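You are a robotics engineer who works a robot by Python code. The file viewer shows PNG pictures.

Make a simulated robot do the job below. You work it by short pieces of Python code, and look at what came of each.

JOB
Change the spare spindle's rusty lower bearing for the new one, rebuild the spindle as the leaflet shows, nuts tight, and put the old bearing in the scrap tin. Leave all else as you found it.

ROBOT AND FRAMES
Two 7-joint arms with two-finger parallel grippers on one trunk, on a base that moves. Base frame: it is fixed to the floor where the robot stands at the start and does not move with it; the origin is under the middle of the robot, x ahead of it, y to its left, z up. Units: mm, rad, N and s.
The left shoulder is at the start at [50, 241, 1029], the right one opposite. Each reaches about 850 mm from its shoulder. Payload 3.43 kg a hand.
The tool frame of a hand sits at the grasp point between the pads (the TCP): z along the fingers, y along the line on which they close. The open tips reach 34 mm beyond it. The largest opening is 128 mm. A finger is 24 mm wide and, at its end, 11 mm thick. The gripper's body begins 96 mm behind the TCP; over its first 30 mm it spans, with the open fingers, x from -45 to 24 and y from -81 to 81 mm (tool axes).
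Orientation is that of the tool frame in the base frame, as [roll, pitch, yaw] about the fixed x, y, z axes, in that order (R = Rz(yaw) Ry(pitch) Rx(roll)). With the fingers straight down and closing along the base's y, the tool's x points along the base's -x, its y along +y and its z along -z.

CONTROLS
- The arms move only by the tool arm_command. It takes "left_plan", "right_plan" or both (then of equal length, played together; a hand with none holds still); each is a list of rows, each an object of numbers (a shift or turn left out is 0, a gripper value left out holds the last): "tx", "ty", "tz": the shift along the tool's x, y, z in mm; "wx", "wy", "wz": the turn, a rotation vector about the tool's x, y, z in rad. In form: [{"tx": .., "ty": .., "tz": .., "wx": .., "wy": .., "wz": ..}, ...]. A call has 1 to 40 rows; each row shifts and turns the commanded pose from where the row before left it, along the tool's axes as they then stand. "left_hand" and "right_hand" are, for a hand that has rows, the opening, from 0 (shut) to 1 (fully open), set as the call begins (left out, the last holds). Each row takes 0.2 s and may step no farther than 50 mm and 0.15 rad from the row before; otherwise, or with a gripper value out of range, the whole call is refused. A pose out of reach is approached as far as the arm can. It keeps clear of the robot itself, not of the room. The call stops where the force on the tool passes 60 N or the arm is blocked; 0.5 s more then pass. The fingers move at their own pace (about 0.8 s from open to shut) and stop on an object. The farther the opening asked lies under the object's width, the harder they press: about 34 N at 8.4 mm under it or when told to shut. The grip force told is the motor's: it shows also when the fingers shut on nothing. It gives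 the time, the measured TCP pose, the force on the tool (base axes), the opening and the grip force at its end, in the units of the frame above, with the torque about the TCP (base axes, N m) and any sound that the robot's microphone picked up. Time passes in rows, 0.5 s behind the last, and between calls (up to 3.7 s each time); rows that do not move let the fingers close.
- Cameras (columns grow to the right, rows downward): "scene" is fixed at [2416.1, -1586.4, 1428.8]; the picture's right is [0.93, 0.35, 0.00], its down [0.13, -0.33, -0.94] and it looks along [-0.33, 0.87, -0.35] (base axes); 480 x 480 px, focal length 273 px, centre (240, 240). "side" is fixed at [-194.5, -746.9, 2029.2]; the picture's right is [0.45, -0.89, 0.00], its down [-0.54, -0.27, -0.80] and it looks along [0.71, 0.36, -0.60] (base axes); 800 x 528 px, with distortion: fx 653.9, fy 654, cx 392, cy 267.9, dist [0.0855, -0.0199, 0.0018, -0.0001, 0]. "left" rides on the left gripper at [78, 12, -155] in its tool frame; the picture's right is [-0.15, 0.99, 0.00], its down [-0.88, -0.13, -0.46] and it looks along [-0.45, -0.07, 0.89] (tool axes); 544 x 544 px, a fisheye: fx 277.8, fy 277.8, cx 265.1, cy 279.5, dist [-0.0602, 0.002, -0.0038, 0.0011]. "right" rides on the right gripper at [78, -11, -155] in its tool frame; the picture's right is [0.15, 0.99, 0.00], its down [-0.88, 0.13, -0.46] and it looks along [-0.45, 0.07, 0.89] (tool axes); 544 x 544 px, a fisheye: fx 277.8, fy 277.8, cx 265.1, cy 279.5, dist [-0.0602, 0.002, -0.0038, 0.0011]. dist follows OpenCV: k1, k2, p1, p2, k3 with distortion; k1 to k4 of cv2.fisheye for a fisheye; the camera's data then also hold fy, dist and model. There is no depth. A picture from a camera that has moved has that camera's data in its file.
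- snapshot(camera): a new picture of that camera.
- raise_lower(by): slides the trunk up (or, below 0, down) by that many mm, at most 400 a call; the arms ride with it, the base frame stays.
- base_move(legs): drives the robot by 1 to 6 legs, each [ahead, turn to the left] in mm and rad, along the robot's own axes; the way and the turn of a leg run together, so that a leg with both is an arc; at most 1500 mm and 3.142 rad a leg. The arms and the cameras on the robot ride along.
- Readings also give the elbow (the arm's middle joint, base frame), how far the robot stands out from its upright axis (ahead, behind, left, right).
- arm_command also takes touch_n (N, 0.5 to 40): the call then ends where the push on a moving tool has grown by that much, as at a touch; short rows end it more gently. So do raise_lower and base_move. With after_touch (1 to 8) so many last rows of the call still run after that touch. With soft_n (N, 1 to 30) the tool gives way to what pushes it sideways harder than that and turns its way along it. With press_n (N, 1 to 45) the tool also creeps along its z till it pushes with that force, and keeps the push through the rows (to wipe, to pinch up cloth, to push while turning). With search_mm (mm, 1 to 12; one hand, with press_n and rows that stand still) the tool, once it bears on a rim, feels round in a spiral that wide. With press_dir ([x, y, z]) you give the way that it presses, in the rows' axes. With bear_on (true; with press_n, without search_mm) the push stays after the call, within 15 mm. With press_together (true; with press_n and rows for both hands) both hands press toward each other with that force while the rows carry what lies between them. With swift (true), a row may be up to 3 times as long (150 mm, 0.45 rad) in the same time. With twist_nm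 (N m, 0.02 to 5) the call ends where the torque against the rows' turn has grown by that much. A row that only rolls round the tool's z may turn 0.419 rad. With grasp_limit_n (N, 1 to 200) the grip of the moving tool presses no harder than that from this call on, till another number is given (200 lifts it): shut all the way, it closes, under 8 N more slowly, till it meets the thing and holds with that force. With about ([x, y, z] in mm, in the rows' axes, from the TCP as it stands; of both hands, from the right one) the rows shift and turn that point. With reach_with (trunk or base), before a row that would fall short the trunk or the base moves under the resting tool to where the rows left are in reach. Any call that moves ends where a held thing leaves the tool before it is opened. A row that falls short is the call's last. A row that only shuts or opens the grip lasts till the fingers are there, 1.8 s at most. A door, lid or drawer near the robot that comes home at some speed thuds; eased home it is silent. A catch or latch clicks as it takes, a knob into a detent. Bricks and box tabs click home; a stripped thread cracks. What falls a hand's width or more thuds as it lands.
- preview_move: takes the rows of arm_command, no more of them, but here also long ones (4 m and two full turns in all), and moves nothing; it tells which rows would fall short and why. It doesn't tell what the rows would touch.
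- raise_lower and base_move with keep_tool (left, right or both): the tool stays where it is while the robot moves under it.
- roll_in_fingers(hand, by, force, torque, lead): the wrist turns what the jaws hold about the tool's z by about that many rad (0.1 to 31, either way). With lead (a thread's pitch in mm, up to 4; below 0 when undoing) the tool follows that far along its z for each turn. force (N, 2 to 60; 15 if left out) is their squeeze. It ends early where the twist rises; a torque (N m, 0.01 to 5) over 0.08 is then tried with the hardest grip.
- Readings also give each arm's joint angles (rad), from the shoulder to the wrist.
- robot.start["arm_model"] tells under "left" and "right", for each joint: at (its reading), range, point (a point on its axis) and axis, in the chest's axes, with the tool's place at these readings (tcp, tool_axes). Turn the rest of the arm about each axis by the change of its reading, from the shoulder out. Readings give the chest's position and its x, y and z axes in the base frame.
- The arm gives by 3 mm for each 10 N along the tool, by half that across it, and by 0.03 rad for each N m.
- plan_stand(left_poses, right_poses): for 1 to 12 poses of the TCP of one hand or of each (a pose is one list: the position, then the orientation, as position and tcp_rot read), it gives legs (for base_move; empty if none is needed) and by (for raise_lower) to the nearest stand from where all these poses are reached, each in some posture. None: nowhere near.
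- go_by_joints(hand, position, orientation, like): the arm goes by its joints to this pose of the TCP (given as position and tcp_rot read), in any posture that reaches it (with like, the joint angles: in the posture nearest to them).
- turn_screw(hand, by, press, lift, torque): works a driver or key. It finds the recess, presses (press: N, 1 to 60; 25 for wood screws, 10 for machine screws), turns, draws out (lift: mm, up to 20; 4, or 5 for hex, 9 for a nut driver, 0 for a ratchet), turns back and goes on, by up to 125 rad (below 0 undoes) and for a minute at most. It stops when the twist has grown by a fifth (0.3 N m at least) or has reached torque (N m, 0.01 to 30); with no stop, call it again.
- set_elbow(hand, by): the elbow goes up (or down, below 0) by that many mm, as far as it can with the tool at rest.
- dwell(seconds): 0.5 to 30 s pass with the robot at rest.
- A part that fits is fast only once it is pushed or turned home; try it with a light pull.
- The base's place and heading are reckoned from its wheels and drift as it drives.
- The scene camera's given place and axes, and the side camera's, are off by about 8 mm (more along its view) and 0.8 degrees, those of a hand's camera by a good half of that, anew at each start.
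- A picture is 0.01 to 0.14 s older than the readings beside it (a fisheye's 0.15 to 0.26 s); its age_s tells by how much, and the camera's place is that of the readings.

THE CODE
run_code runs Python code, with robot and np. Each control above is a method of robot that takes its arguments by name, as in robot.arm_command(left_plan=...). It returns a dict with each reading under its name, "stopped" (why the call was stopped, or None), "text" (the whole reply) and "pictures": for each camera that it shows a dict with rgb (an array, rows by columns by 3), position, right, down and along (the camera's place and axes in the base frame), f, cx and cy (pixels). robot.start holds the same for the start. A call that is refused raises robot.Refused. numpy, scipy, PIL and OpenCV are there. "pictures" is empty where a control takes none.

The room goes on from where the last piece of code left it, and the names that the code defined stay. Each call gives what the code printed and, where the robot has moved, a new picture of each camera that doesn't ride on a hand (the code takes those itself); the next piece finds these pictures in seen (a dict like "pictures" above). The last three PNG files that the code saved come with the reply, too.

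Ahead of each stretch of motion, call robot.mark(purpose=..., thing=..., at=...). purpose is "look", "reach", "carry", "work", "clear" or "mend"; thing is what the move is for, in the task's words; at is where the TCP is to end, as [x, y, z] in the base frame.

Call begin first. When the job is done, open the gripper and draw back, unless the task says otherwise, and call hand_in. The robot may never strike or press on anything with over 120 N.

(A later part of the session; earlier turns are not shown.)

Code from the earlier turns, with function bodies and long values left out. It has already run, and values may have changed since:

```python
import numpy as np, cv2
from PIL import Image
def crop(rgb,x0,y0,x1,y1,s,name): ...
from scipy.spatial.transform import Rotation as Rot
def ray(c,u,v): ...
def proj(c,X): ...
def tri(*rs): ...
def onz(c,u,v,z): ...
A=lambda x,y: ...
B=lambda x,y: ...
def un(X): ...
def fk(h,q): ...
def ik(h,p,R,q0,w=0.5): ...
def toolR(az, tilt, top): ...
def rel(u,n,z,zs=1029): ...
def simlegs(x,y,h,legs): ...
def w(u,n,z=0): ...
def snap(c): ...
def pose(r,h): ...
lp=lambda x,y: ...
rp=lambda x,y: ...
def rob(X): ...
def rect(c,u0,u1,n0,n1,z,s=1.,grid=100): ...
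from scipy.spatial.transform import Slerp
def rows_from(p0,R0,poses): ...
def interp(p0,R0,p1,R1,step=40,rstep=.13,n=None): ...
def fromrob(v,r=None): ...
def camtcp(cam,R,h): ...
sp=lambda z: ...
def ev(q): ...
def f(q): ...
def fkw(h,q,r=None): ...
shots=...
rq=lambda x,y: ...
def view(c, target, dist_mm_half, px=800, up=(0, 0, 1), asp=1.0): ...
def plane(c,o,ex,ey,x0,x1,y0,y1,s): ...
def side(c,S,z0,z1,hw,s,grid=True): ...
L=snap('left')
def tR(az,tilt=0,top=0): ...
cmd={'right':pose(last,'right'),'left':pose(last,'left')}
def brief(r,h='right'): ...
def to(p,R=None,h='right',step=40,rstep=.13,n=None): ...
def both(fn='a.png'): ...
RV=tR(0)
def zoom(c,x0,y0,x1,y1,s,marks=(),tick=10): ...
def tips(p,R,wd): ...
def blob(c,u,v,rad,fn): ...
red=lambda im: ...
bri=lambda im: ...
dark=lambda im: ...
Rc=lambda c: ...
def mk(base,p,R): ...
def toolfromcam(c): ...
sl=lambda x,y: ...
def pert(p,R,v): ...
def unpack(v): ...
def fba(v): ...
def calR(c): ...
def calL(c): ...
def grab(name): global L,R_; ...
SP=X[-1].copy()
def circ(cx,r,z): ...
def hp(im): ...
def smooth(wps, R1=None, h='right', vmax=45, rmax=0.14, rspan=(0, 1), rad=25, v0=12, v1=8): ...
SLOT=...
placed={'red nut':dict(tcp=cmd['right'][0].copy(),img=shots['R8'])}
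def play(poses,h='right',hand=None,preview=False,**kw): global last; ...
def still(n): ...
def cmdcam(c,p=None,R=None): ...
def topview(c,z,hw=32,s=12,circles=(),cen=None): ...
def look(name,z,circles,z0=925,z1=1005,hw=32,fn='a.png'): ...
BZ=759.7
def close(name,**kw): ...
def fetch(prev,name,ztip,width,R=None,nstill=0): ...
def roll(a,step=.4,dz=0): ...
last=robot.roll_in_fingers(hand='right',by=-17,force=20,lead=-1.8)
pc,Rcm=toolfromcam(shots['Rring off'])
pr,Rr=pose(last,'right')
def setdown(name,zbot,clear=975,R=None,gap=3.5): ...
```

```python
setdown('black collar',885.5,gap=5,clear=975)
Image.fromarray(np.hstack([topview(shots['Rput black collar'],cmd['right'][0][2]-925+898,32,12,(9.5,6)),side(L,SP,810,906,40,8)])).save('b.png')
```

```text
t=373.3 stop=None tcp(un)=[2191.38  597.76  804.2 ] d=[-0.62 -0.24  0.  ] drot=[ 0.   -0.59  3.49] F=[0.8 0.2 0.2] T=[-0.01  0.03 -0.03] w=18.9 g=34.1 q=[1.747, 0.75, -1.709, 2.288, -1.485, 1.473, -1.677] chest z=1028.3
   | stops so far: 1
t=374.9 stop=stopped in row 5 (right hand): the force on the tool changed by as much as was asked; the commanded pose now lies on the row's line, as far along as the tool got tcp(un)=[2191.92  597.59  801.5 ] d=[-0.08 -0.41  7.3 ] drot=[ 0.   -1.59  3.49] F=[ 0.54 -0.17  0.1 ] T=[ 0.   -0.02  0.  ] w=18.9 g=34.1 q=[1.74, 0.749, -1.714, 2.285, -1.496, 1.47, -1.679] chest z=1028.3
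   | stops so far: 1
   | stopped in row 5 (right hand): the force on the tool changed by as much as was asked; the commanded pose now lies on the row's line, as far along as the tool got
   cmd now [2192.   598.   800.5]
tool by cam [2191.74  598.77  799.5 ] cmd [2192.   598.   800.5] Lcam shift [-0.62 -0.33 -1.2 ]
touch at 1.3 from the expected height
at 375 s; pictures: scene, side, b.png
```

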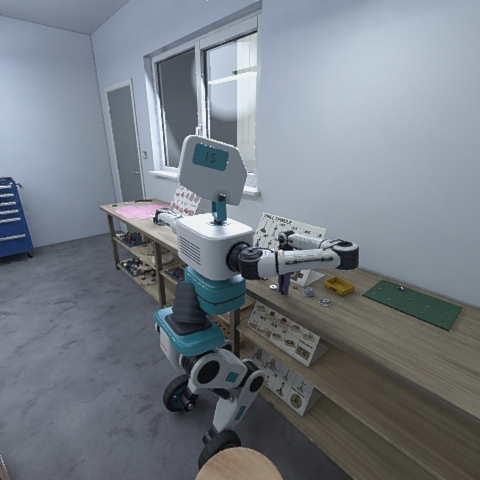

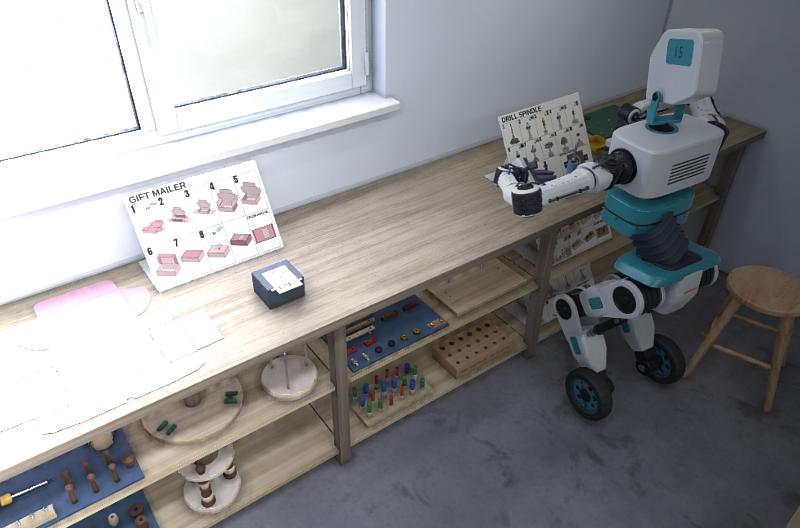

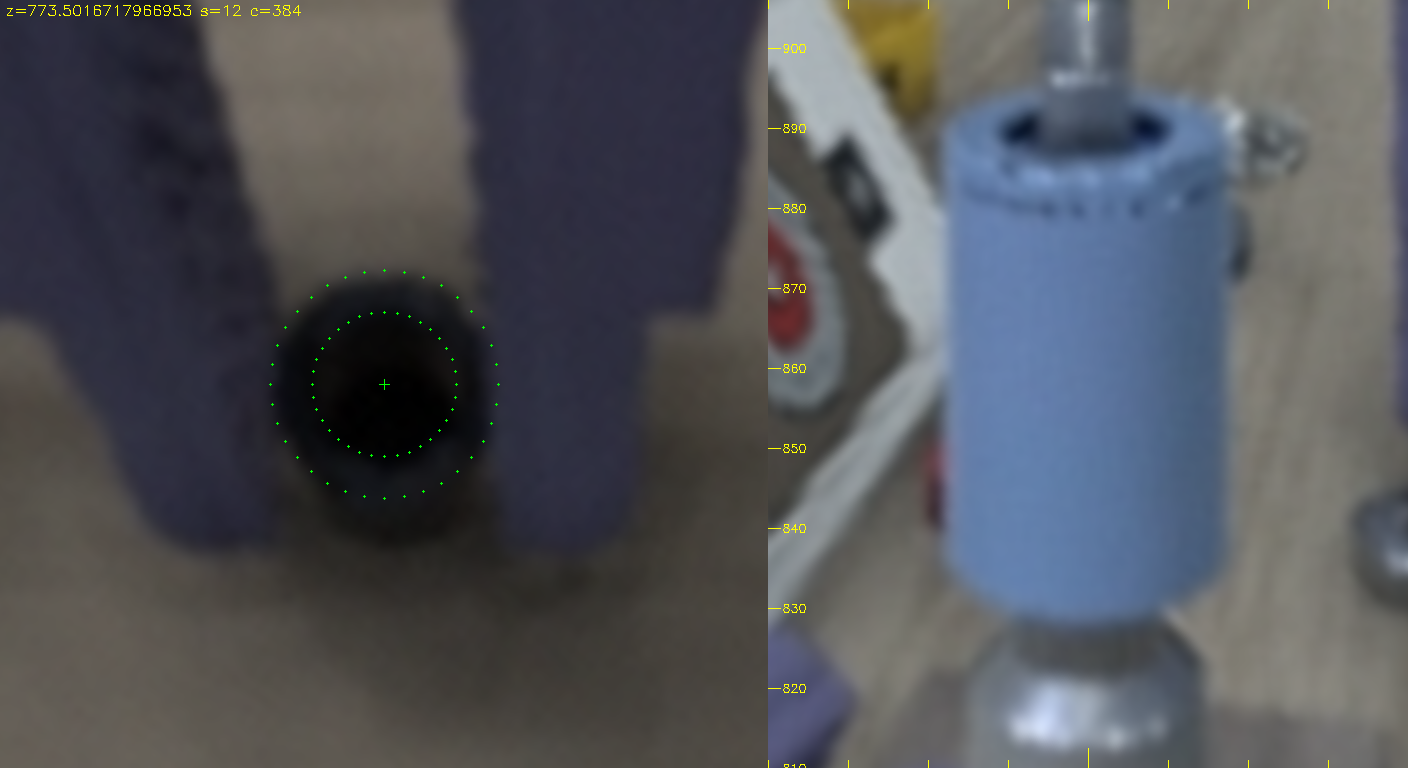

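```python
c0=w(1981.2,629.3)
fetch('black collar','blue housing',857.0,35.5)
close('blue housing')
look('grip blue housing',889.3,(17.7,10.5),z0=830,z1=910)
if 32<last['right_width']<38 and np.linalg.norm(last['right_force'])<10:
    print(play(smooth([c0+[0,0,1046]]),preview=True))
```

```text
t=378.8 stop=None tcp(un)=[1981.9   628.97 1019.7 ] d=[ 0.7  -0.33  1.7 ] drot=[-2.99 -4.6   3.5 ] F=[-0.51 -0.95 -0.3 ] T=[0.   0.04 0.01] w=31.5 g=0.1 q=[2.131, 0.0, -1.456, 1.447, -1.021, 1.737, -1.674] chest z=1029.2
   | stops so far: 1
t=380.3 stop=None tcp(un)=[1981.6   628.69  891.  ] d=[ 0.4  -0.61  0.  ] drot=[6.  2.6 2.5] F=[0.04 0.36 0.7 ] T=[0. 0. 0.] w=48.5 g=0.0 q=[1.951, 0.031, -1.62, 1.681, -1.201, 1.494, -1.574] chest z=1028.0
   | stops so far: 1
t=381.5 stop=None tcp(un)=[1981.85  629.28  892.5 ] d=[ 0.65 -0.02  1.5 ] drot=[-1.   -0.59  4.49] F=[ 0.32 -0.17 -1.2 ] T=[0.03 0.01 0.  ] w=35.4 g=34.0 q=[1.96, 0.024, -1.628, 1.67, -1.187, 1.492, -1.583] chest z=1029.1
   | stops so far: 1
tool by cam [1982.97  629.32  892.39] cmd [1981.2  629.3  891. ] Lcam shift [-0.53 -0.28 -1.2 ]
every row is in reach
at 382 s; pictures: scene, side, a.png
```

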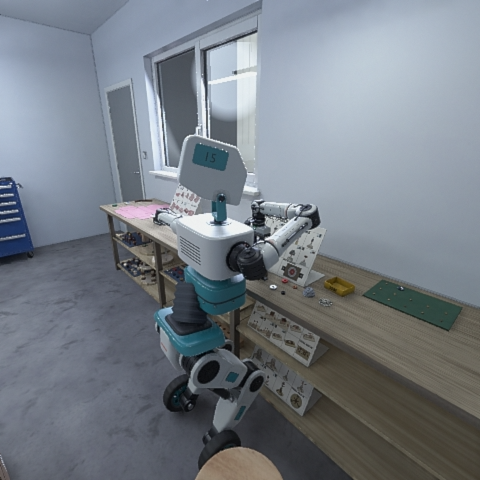

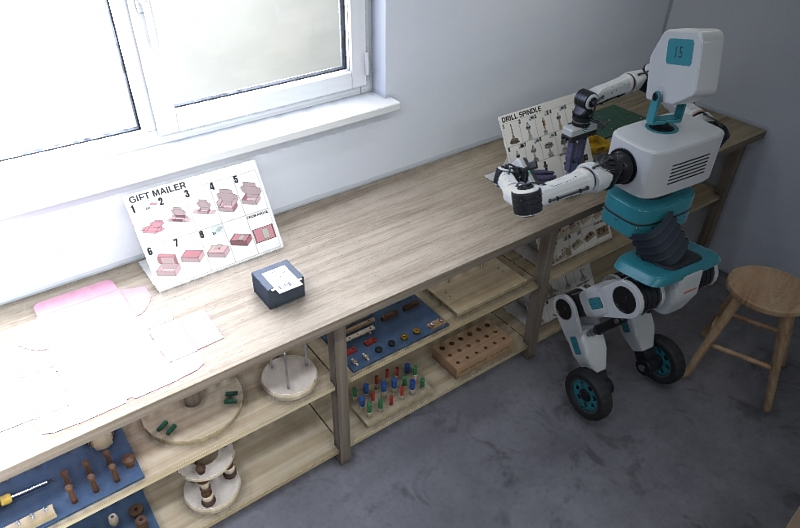

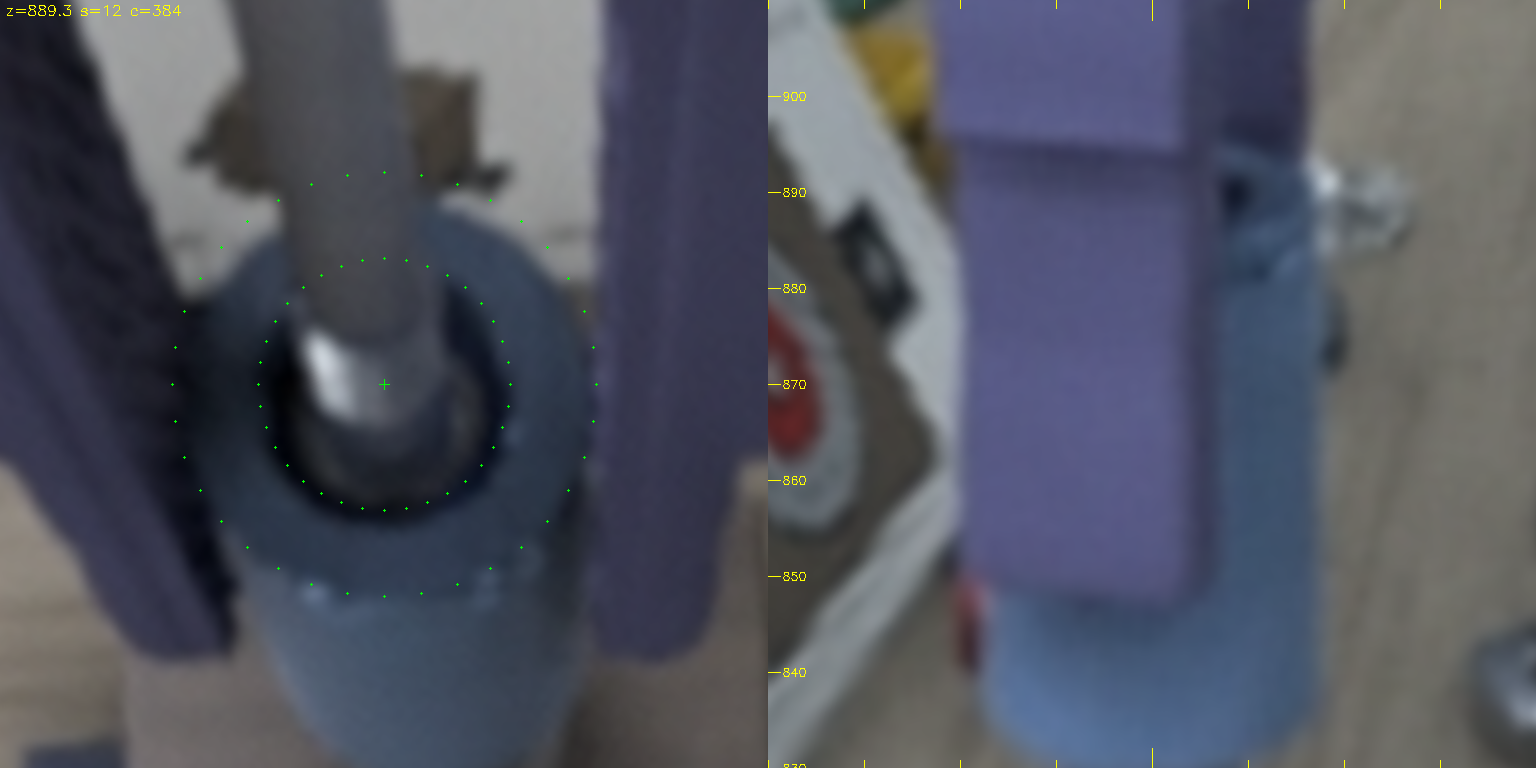

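```python
def setdown(name,zbot,clear=975,R=None,gap=3.5,vs=16):
    R=RV if R is None else R
    p0,R0=cmd['right'];p0=p0.copy();off=p0[2]-zbot;s_=w(*SLOT[name]);zt=BZ+off
    robot.mark(purpose='carry',thing=name,at=(s_+[0,0,zt]).tolist())
    top=clear+off;z1=top-16
    up=smooth([[p0[0],p0[1],z1]],vmax=vs,v0=4,v1=vs);cmd['right']=up[-1]
    pl=up+smooth([[p0[0],p0[1],top+18],s_+[0,0,top+12],s_+[0,0,zt+gap]],R,rad=22,v0=vs,v1=5,vmax=45,rspan=(.15,.85));cmd['right']=(p0,R0)
    r=play(pl)
    if r['stopped']: return False
    r=play([(s_+[0,0,zt+gap-i],R) for i in range(1,int(gap)+6)],touch_n=2.5)
    grab('put '+name)
    placed[name]=dict(tcp=cmd['right'][0].copy(),img=shots['Rput '+name],grip=p0,zbot=zbot,width=last['right_width'])
    print('touch at',round(cmd['right'][0][2]-zt,1),'from the expected height');return bool(r['stopped'])
setdown('blue housing',836.5,gap=4)
Image.fromarray(np.hstack([topview(shots['Rput blue housing'],cmd['right'][0][2]-891+888.5,32,12,(17.7,10.5)),side(L,SP,810,906,40,8)])).save('b.png')
```

```text
t=386.7 stop=None tcp(un)=[2261.77  598.49  819.2 ] d=[-0.23  0.49  1.  ] drot=[-1.   -1.59  1.49] F=[-0.54  0.17 -0.9 ] T=[-0.01 -0.03  0.01] w=35.4 g=34.5 q=[1.833, 1.011, -1.754, 2.321, -1.442, 1.508, -1.908] chest z=1027.3
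   | stops so far: 1
t=388.1 stop=stopped in row 5 (right hand): the force on the tool changed by as much as was asked; the commanded pose now lies on the row's line, as far along as the tool got tcp(un)=[2263.13  599.55  816.  ] d=[1.13 1.55 6.8 ] drot=[ 1.   -0.59  3.49] F=[ 0.01 -0.22  0.3 ] T=[ 0.01 -0.03  0.02] w=35.4 g=33.9 q=[1.827, 1.011, -1.756, 2.321, -1.449, 1.504, -1.908] chest z=1027.3
   | stops so far: 1
   | stopped in row 5 (right hand): the force on the tool changed by as much as was asked; the commanded pose now lies on the row's line, as far along as the tool got
   cmd now [2262.    598.    816.01]
tool by cam [2263.07  598.04  816.02] cmd [2262.    598.    816.01] Lcam shift [-0.62 -0.33 -1.2 ]
touch at 1.8 from the expected height
at 388 s; pictures: scene, side, b.png
```

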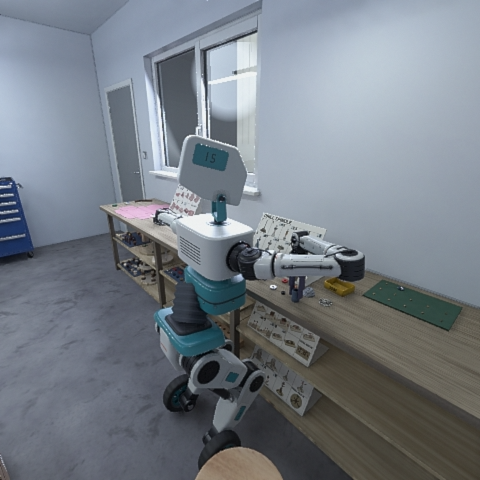

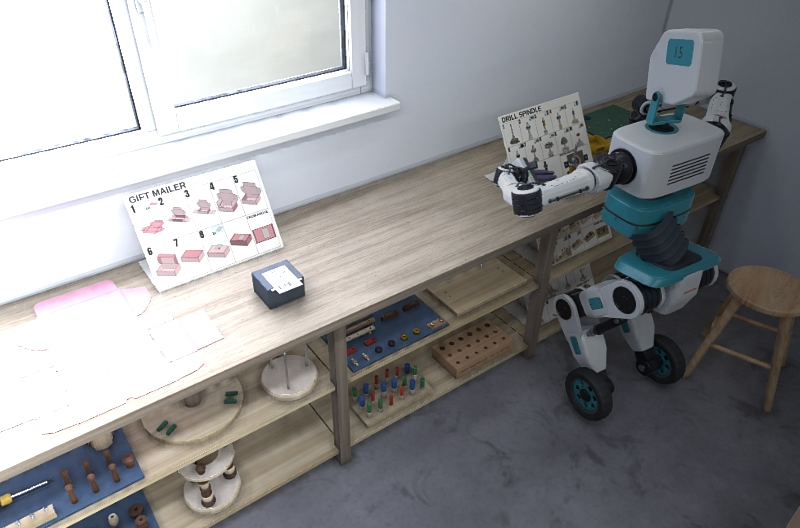

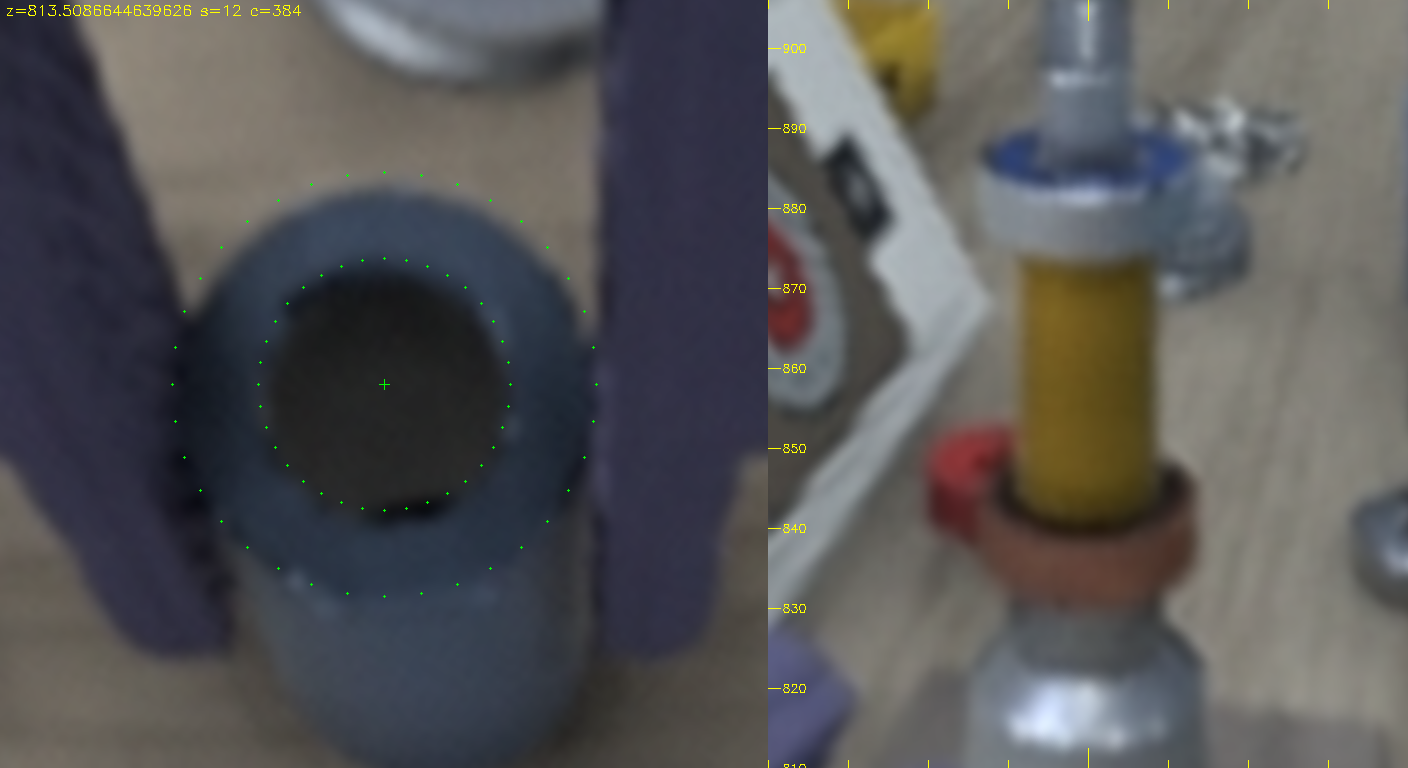

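```python
def zfix(k=.6):
    pr=pose(last,'right')[0];pc=toolfromcam(snap('right'))[0];d=((pr+pc)/2-cmd['right'][0])[2]
    if abs(d)<3: cmd['right']=(cmd['right'][0]+[0,0,k*d],cmd['right'][1])
    print('   zfix',round(d,2))
def fetch(prev,name,ztip,width,R=None,nstill=0):
    R=RV if R is None else R
    p0=cmd['right'][0].copy();wd=last['right_width']+13
    tg=c0+[0,0,ztip+34]
    robot.mark(purpose='clear',thing=prev,at=(c0+[0,0,1015]).tolist())
    r=play(still(3)+smooth([[p0[0],p0[1],1016],c0+[0,0,1018]],R,rad=45,rspan=(.2,.9),v0=6,v1=14),hand=wd/128)
    assert not r['stopped'] and r['right_finger_force']<2
    zfix()
    robot.mark(purpose='reach',thing=name,at=tg.tolist())
    pl=smooth([tg],R,v1=6)
    return play(pl+[pl[-1]]*nstill,hand=(width+13)/128)
c0=w(1981.2,629.0)
fetch('blue housing','upper bearing',878.8,27.5)
close('upper bearing')
look('grip upper bearing',886.0,(13.7,6),z0=830,z1=910)
if 25<last['right_width']<30 and np.linalg.norm(last['right_force'])<10:
    setdown('upper bearing',877.8)
    Image.fromarray(np.hstack([topview(shots['Rput upper bearing'],BZ+8,32,12,(13.7,6)),side(L,SP,810,906,40,8)])).save('b.png')
```

```text
t=392.1 stop=None tcp(un)=[1981.12  628.1  1019.7 ] d=[-0.08 -0.9   1.7 ] drot=[-1.   -2.59  3.49] F=[-0.08 -0.49  0.6 ] T=[0.02 0.01 0.02] w=48.6 g=0.2 q=[2.185, 0.003, -1.515, 1.445, -0.963, 1.695, -1.703] chest z=1027.6
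   | stops so far: 1
   zfix 0.8
t=393.5 stop=None tcp(un)=[1982.38  629.56  913.  ] d=[1.18 0.56 0.2 ] drot=[6.99 5.6  2.51] F=[-1.14 -0.83 -0.2 ] T=[-0.    0.02  0.01] w=40.6 g=0.1 q=[2.044, 0.028, -1.648, 1.655, -1.107, 1.475, -1.614] chest z=1026.8
   | stops so far: 1
t=394.6 stop=None tcp(un)=[1982.81  630.24  913.5 ] d=[1.61 1.24 0.7 ] drot=[6.99 5.6  2.51] F=[ 0.25  0.59 -0.3 ] T=[-0.02 -0.01  0.01] w=26.8 g=34.0 q=[2.046, 0.028, -1.646, 1.655, -1.107, 1.475, -1.614] chest z=1026.8
   | stops so far: 1
tool by cam [1982.65  629.5   912.46] cmd [1981.2  629.   912.8] Lcam shift [-0.62 -0.33 -1.2 ]
t=399.4 stop=None tcp(un)=[2331.44  597.82  799.4 ] d=[-0.56 -0.18  1.2 ] drot=[-1.   -1.59  3.49] F=[-0.02 -0.81  0.  ] T=[-0.04  0.   -0.02] w=26.8 g=34.0 q=[1.813, 1.253, -1.805, 2.309, -1.517, 1.52, -2.155] chest z=1026.2
   | stops so far: 1
t=400.9 stop=stopped in row 5 (right hand): the force on the tool changed by as much as was asked; the commanded pose now lies on the row's line, as far along as the tool got tcp(un)=[2331.87  598.5   796.  ] d=[-0.13  0.5   5.8 ] drot=[-1.   -1.59  3.49] F=[-0.49 -0.15 -0.1 ] T=[ 0.05  0.01 -0.02] w=26.8 g=34.1 q=[1.808, 1.253, -1.805, 2.309, -1.52, 1.517, -2.155] chest z=1026.1
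   | stops so far: 1
   | stopped in row 5 (right hand): the force on the tool changed by as much as was asked; the commanded pose now lies on the row's line, as far along as the tool got
   cmd now [2332.    598.    795.69]
tool by cam [2331.59  598.56  795.38] cmd [2332.    598.    795.69] Lcam shift [-0.62 -0.33 -1.2 ]
touch at 1.0 from the expected height
at 401 s; pictures: scene, side, a.png, b.png
```

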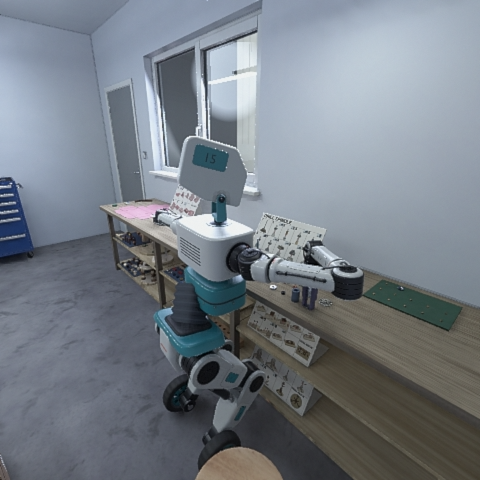

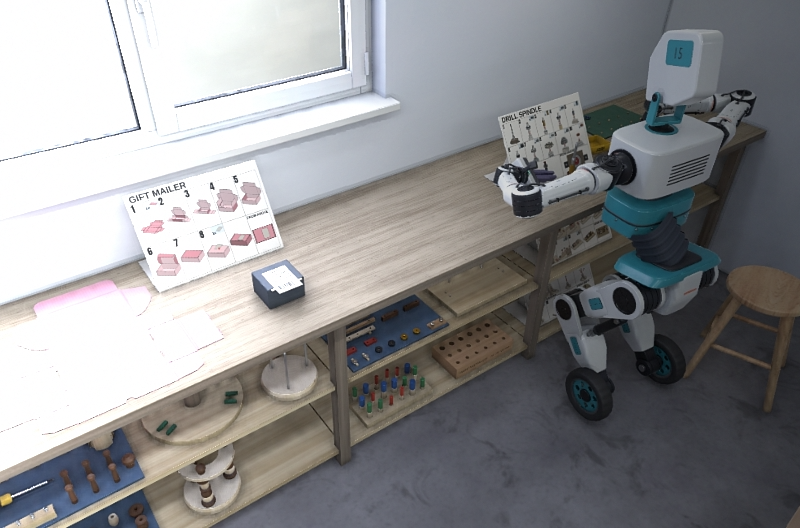

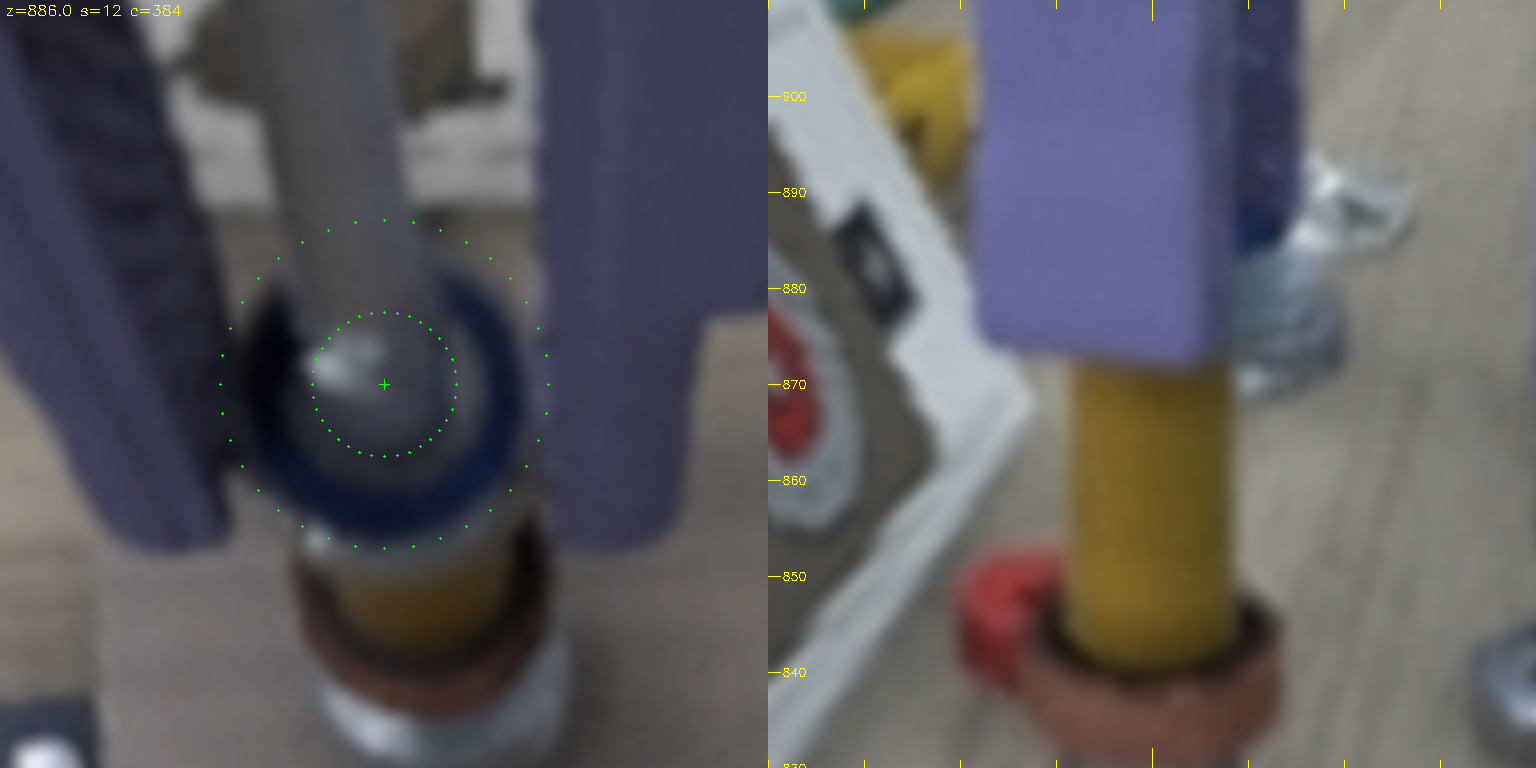

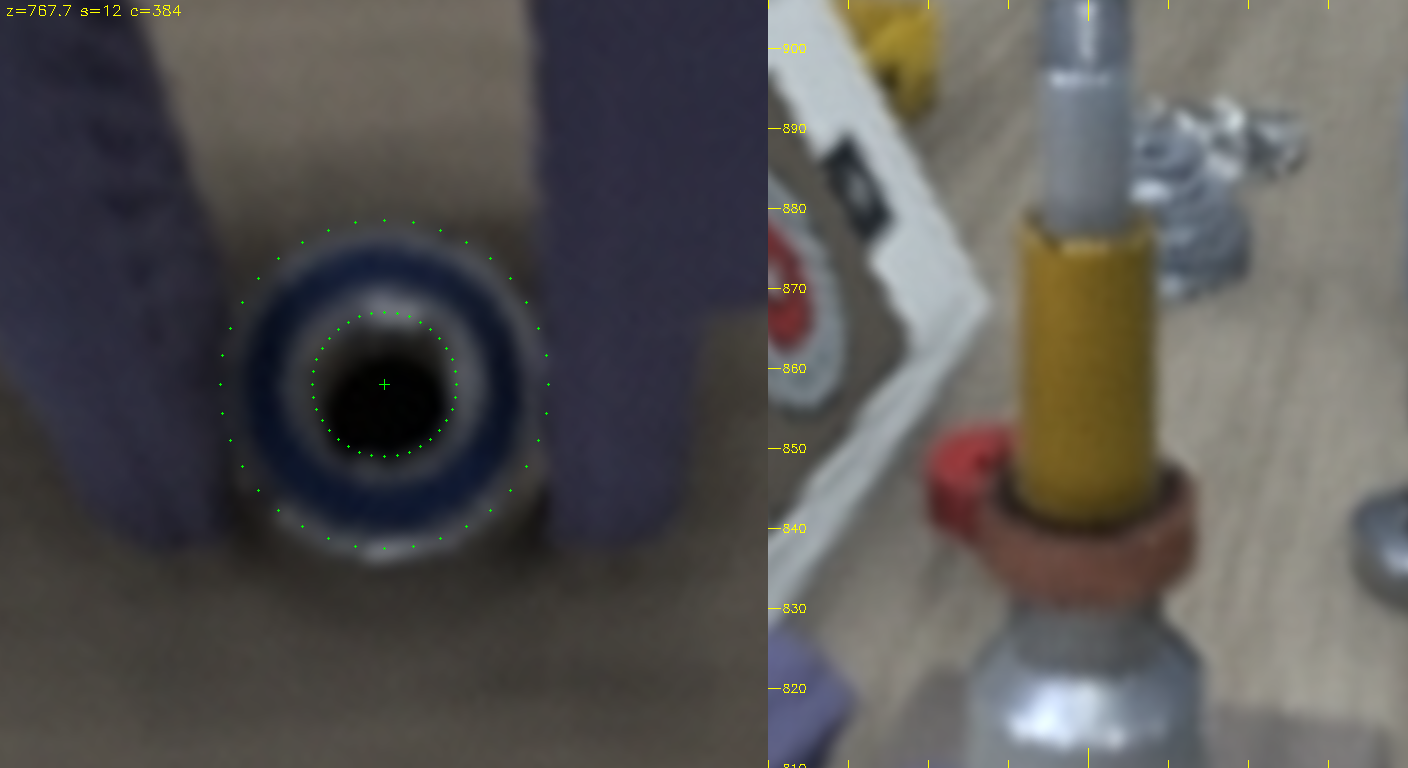

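```python
c0=w(1981.1,628.7)
fetch('upper bearing','brass spacer',856.0,17.3)
close('brass spacer')
look('grip brass spacer',877.5,(8.6,6),z0=830,z1=910)
if 15<last['right_width']<20 and np.linalg.norm(last['right_force'])<10:
    setdown('brass spacer',844.3)
    Image.fromarray(np.hstack([topview(shots['Rput brass spacer'],BZ+33,32,12,(8.6,6)),side(L,SP,810,906,40,8)])).save('b.png')
def ikw(p,R,q0,dz=0):
    C=np.array(last['chest axes']).T;return ik('right',C.T@(p-np.array(last['chest position'])-[0,0,dz]),C.T@R,q0)
def tcp_for(cen,zc,R,fwd=0.5):
    # pad's lower corner at height zc on the part's centre line
    h=R[:,2]*[1,1,0];h/=np.linalg.norm(h);return np.array([cen[0],cen[1],zc])+h*fwd-R@[-12,0,34]
NB=w(2521,1048)
for al in (46,48,50,52,55):
    for az in (-19,):
        R=tR(az,al,1);q,e=ikw(tcp_for(NB,765,R),R,np.array([1.43,.76,-1.61,.77,-1.97,.71,.62]));print('new',al,az,q,round(e,1))
for az in (45,60,75,90):
    for z in (837,980):
        R=tR(az,52,1);q,e=ikw(tcp_for(c0,z,R),R,np.array([1.3,.6,-1.4,2.3,-2,1,.4]));print('sp',az,z,q,round(e,1),fk('right',q)[2][3])
for az in (0,20,40):
    R=tR(az,52,1);q,e=ikw(tcp_for(w(2335,835),765,R),R,np.array([1.3,1.3,-1.5,2.2,-2.4,1,1]));print('tin',az,q,round(e,1))
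```

```text
t=405.4 stop=None tcp(un)=[1981.63  629.05 1019.1 ] d=[0.53 0.35 1.1 ] drot=[-1.   -1.59  1.49] F=[1.02 0.2  0.3 ] T=[0.02 0.03 0.01] w=39.8 g=0.1 q=[2.217, 0.003, -1.541, 1.436, -0.932, 1.679, -1.723] chest z=1023.6
   | stops so far: 1
   zfix 0.34
t=407.0 stop=None tcp(un)=[1981.97  628.21  891.1 ] d=[ 0.87 -0.49  1.1 ] drot=[-1.    0.41  1.49] F=[-0.38  0.71  0.  ] T=[ 0.01 -0.   -0.01] w=30.7 g=0.1 q=[2.039, 0.017, -1.696, 1.672, -1.11, 1.421, -1.611] chest z=1025.3
   | stops so far: 1
t=408.1 stop=None tcp(un)=[1981.92  628.3   891.  ] d=[ 0.82 -0.4   1.  ] drot=[-1.    0.41  1.49] F=[-0.48 -0.37 -0.1 ] T=[0.   0.01 0.01] w=16.8 g=33.9 q=[2.039, 0.017, -1.696, 1.672, -1.11, 1.421, -1.611] chest z=1025.3
   | stops so far: 1
tool by cam [1982.08  627.31  890.77] cmd [1981.1  628.7  890. ] Lcam shift [-0.62 -0.33 -1.2 ]
t=413.7 stop=None tcp(un)=[2395.21  598.88  808.9 ] d=[-0.79  0.88 -0.  ] drot=[-1.    0.41  1.49] F=[ 0.41 -0.35 -0.9 ] T=[ 0.04 -0.01  0.02] w=16.8 g=33.8 q=[2.059, 1.419, -2.016, 2.232, -1.489, 1.559, -2.402] chest z=1023.3
   | stops so far: 1
t=415.1 stop=stopped in row 4 (right hand): the force on the tool changed by as much as was asked; the commanded pose now lies on the row's line, as far along as the tool got tcp(un)=[2395.21  598.88  808.6 ] d=[-0.79  0.88  7.7 ] drot=[-1.    0.41  1.49] F=[-1.    0.82  0.5 ] T=[-0.04 -0.02 -0.03] w=16.8 g=33.8 q=[2.058, 1.419, -2.014, 2.234, -1.491, 1.559, -2.402] chest z=1023.3
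   | stops so far: 1
   | stopped in row 4 (right hand): the force on the tool changed by as much as was asked; the commanded pose now lies on the row's line, as far along as the tool got
   cmd now [2396.    598.    808.08]
tool by cam [2396.85  598.24  807.57] cmd [2396.    598.    808.08] Lcam shift [-0.53 -0.28 -1.2 ]
touch at 2.7 from the expected height
new 46 -19 [ 1.47  0.61 -1.6   0.71 -1.96  0.73  0.58] 0.0
new 48 -19 [ 1.47  0.64 -1.62  0.78 -2.03  0.7   0.66] 0.0
new 50 -19 [ 1.46  0.67 -1.62  0.83 -2.1   0.67  0.74] 0.0
new 52 -19 [ 1.44  0.69 -1.62  0.88 -2.19  0.65  0.82] 0.0
new 55 -19 [ 1.41  0.72 -1.59  0.94 -2.32  0.63  0.93] 0.0
sp 45 837 [ 1.94  0.34 -1.88  2.48 -2.48  1.07  1.68] 11.3 [ 330.26 -326.67  103.07]
sp 45 980 [ 1.75  0.39 -1.13  2.4  -1.93  1.46  1.21] 0.0 [ 337.41 -341.88   61.1 ]
sp 60 837 [ 1.23  0.59 -1.31  2.47 -2.31  1.15  0.78] 0.0 [ 304.44 -397.57  -85.35]
sp 60 980 [ 1.67  0.55 -1.1   2.35 -1.77  1.22  0.81] 0.0 [ 322.11 -386.72   35.41]
sp 75 837 [ 1.29  0.7  -1.33  2.34 -1.94  0.88  0.32] 0.0 [ 291.93 -424.87  -64.88]
sp 75 980 [ 1.56  0.6  -1.05  2.23 -1.53  1.11  0.34] 0.0 [ 315.31 -402.51    7.96]
sp 90 837 [ 1.21  0.67 -1.22  2.16 -1.54  0.94 -0.24] 0.0 [ 291.08 -418.14  -83.94]
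sp 90 980 [ 1.44  0.55 -0.95  2.06 -1.31  1.2  -0.09] 0.0 [ 322.57 -388.18  -24.02]
tin 0 [ 1.23  1.17 -1.48  2.15 -2.65  1.    1.23] 0.0
tin 20 [ 1.3   1.3  -1.54  2.03 -2.23  0.57  0.64] 0.0
tin 40 [ 1.04  1.28 -1.2   1.79 -1.37  0.61 -0.48] 0.0
at 415 s; pictures: scene, side, a.png, b.png
```

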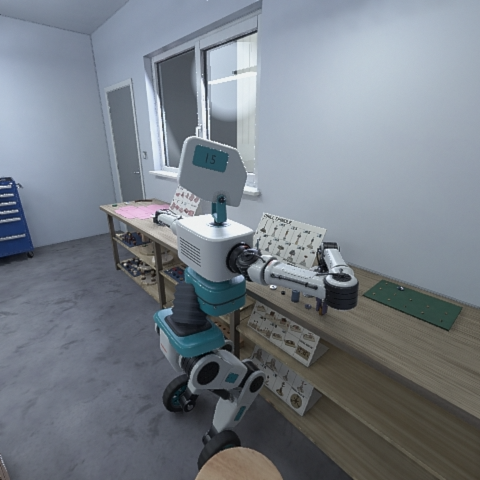

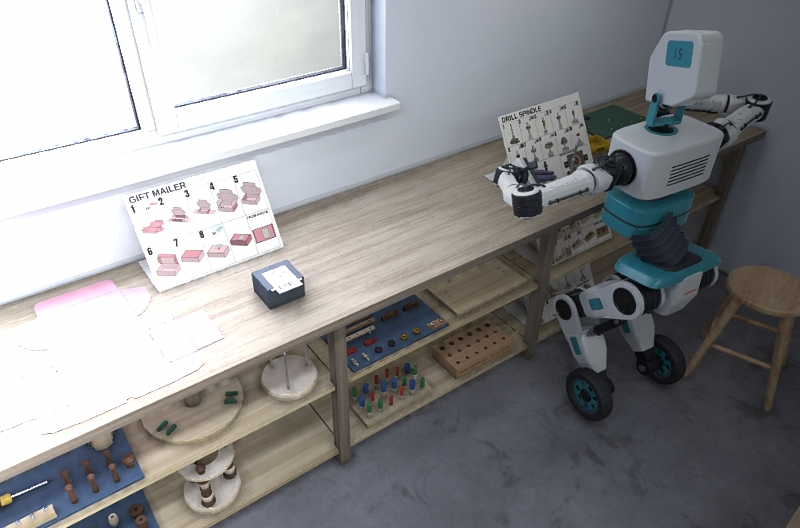

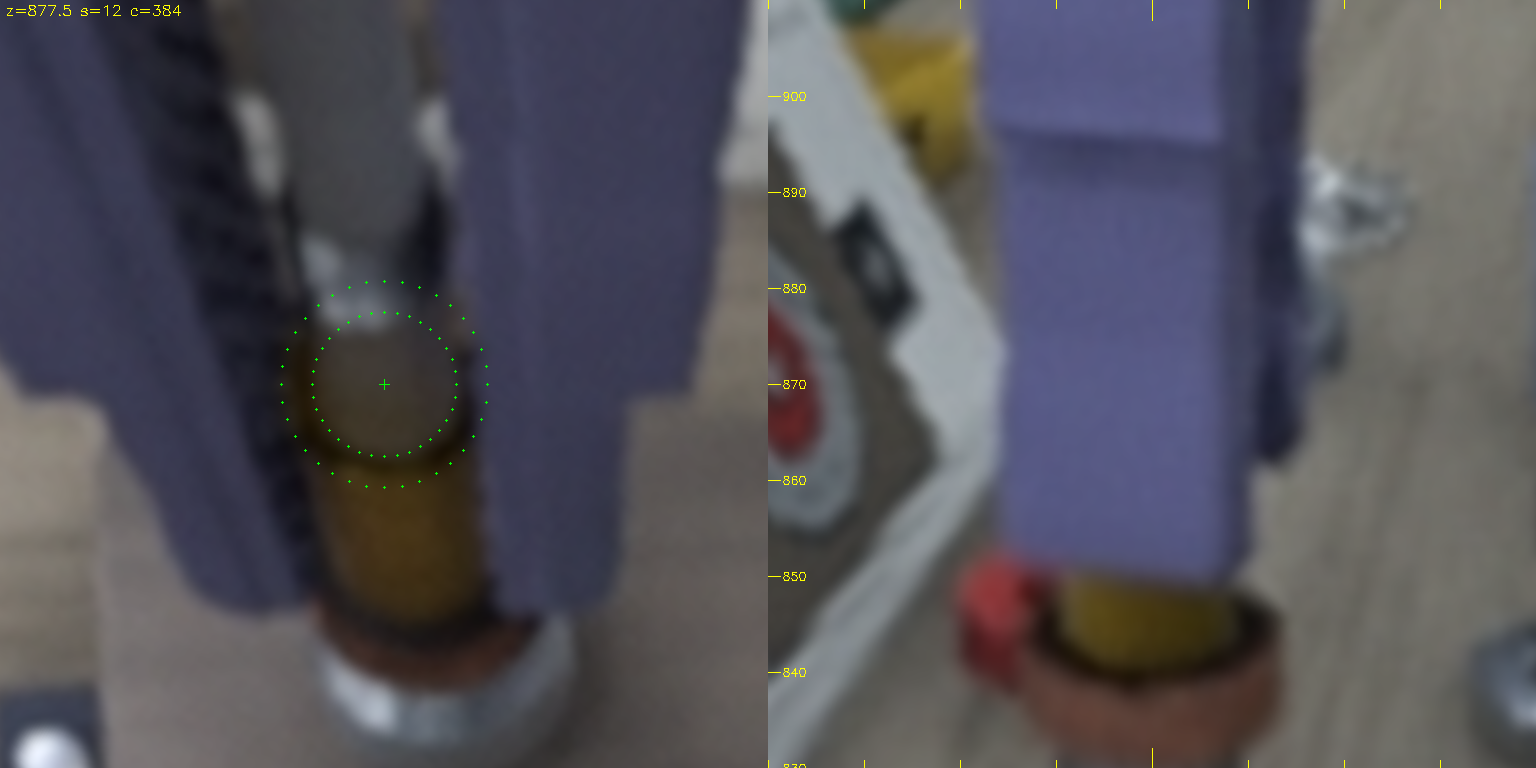

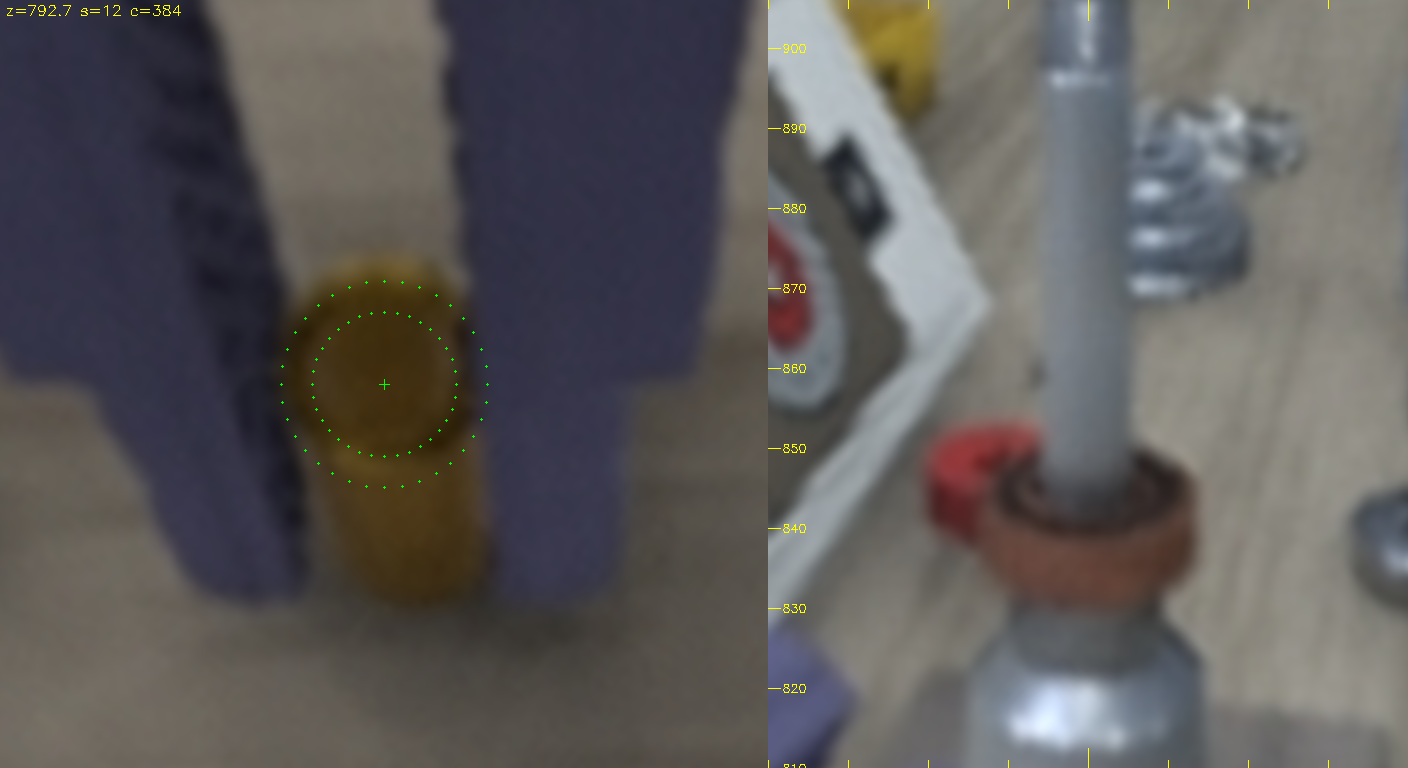

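```python
RT=tR(90,45,1)
gO=tcp_for(c0,837.2,RT);print(un(gO))
p0=cmd['right'][0].copy();pre=gO-55*RT[:,2]
pl=still(3)+smooth([p0+[0,0,105],pre+w(40,0,25),pre],RT,rad=45,rspan=(.14,.93),v0=6,v1=12)
print(len(pl),play(pl,preview=True))
robot.mark(purpose='clear',thing='brass spacer',at=pre.tolist())
r=play(pl,hand=41/128);zfix()
robot.mark(purpose='reach',thing='old bearing',at=gO.tolist())
if not r['stopped']:
    pl=smooth([gO],v1=6);play(pl+[pl[-1]]*2)
grab('pre old')
def tv(name,z,cen,circles,hw=32): return topview(shots['R'+name],z,hw,int(384/hw),circles,cen=cen)
Image.fromarray(np.hstack([tv('pre old',844,c0,(13.5,6)),side(L,SP,810,890,40,9.6)])).save('a.png');both('b.png')
```

```text
[1996.16  628.7   869.73]
20 every row is in reach
t=419.8 stop=None tcp(un)=[2034.74  628.86  908.9 ] d=[-0.31  0.16  0.28] drot=[3.23 3.61 2.85] F=[ 0.04  0.36 -0.6 ] T=[ 0.03  0.01 -0.03] w=40.8 g=0.0 q=[2.112, 0.705, -1.979, 2.164, -0.866, 0.588, -0.538] chest z=1022.8
   | stops so far: 1
   zfix 0.18
t=421.1 stop=None tcp(un)=[1995.86  628.92  870.4 ] d=[-0.29  0.22  0.67] drot=[3.93 3.62 3.14] F=[-0.94  0.07  0.4 ] T=[0.01 0.03 0.01] w=40.8 g=0.0 q=[2.082, 0.531, -2.073, 2.136, -0.948, 0.403, -0.464] chest z=1024.2
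   | stops so far: 1
tool by cam [1996.04  629.69  870.61] cmd [1996.16  628.7   869.73] Lcam shift [-0.48 -0.37 -1.1 ]
at 421 s; pictures: scene, side, a.png, b.png
```

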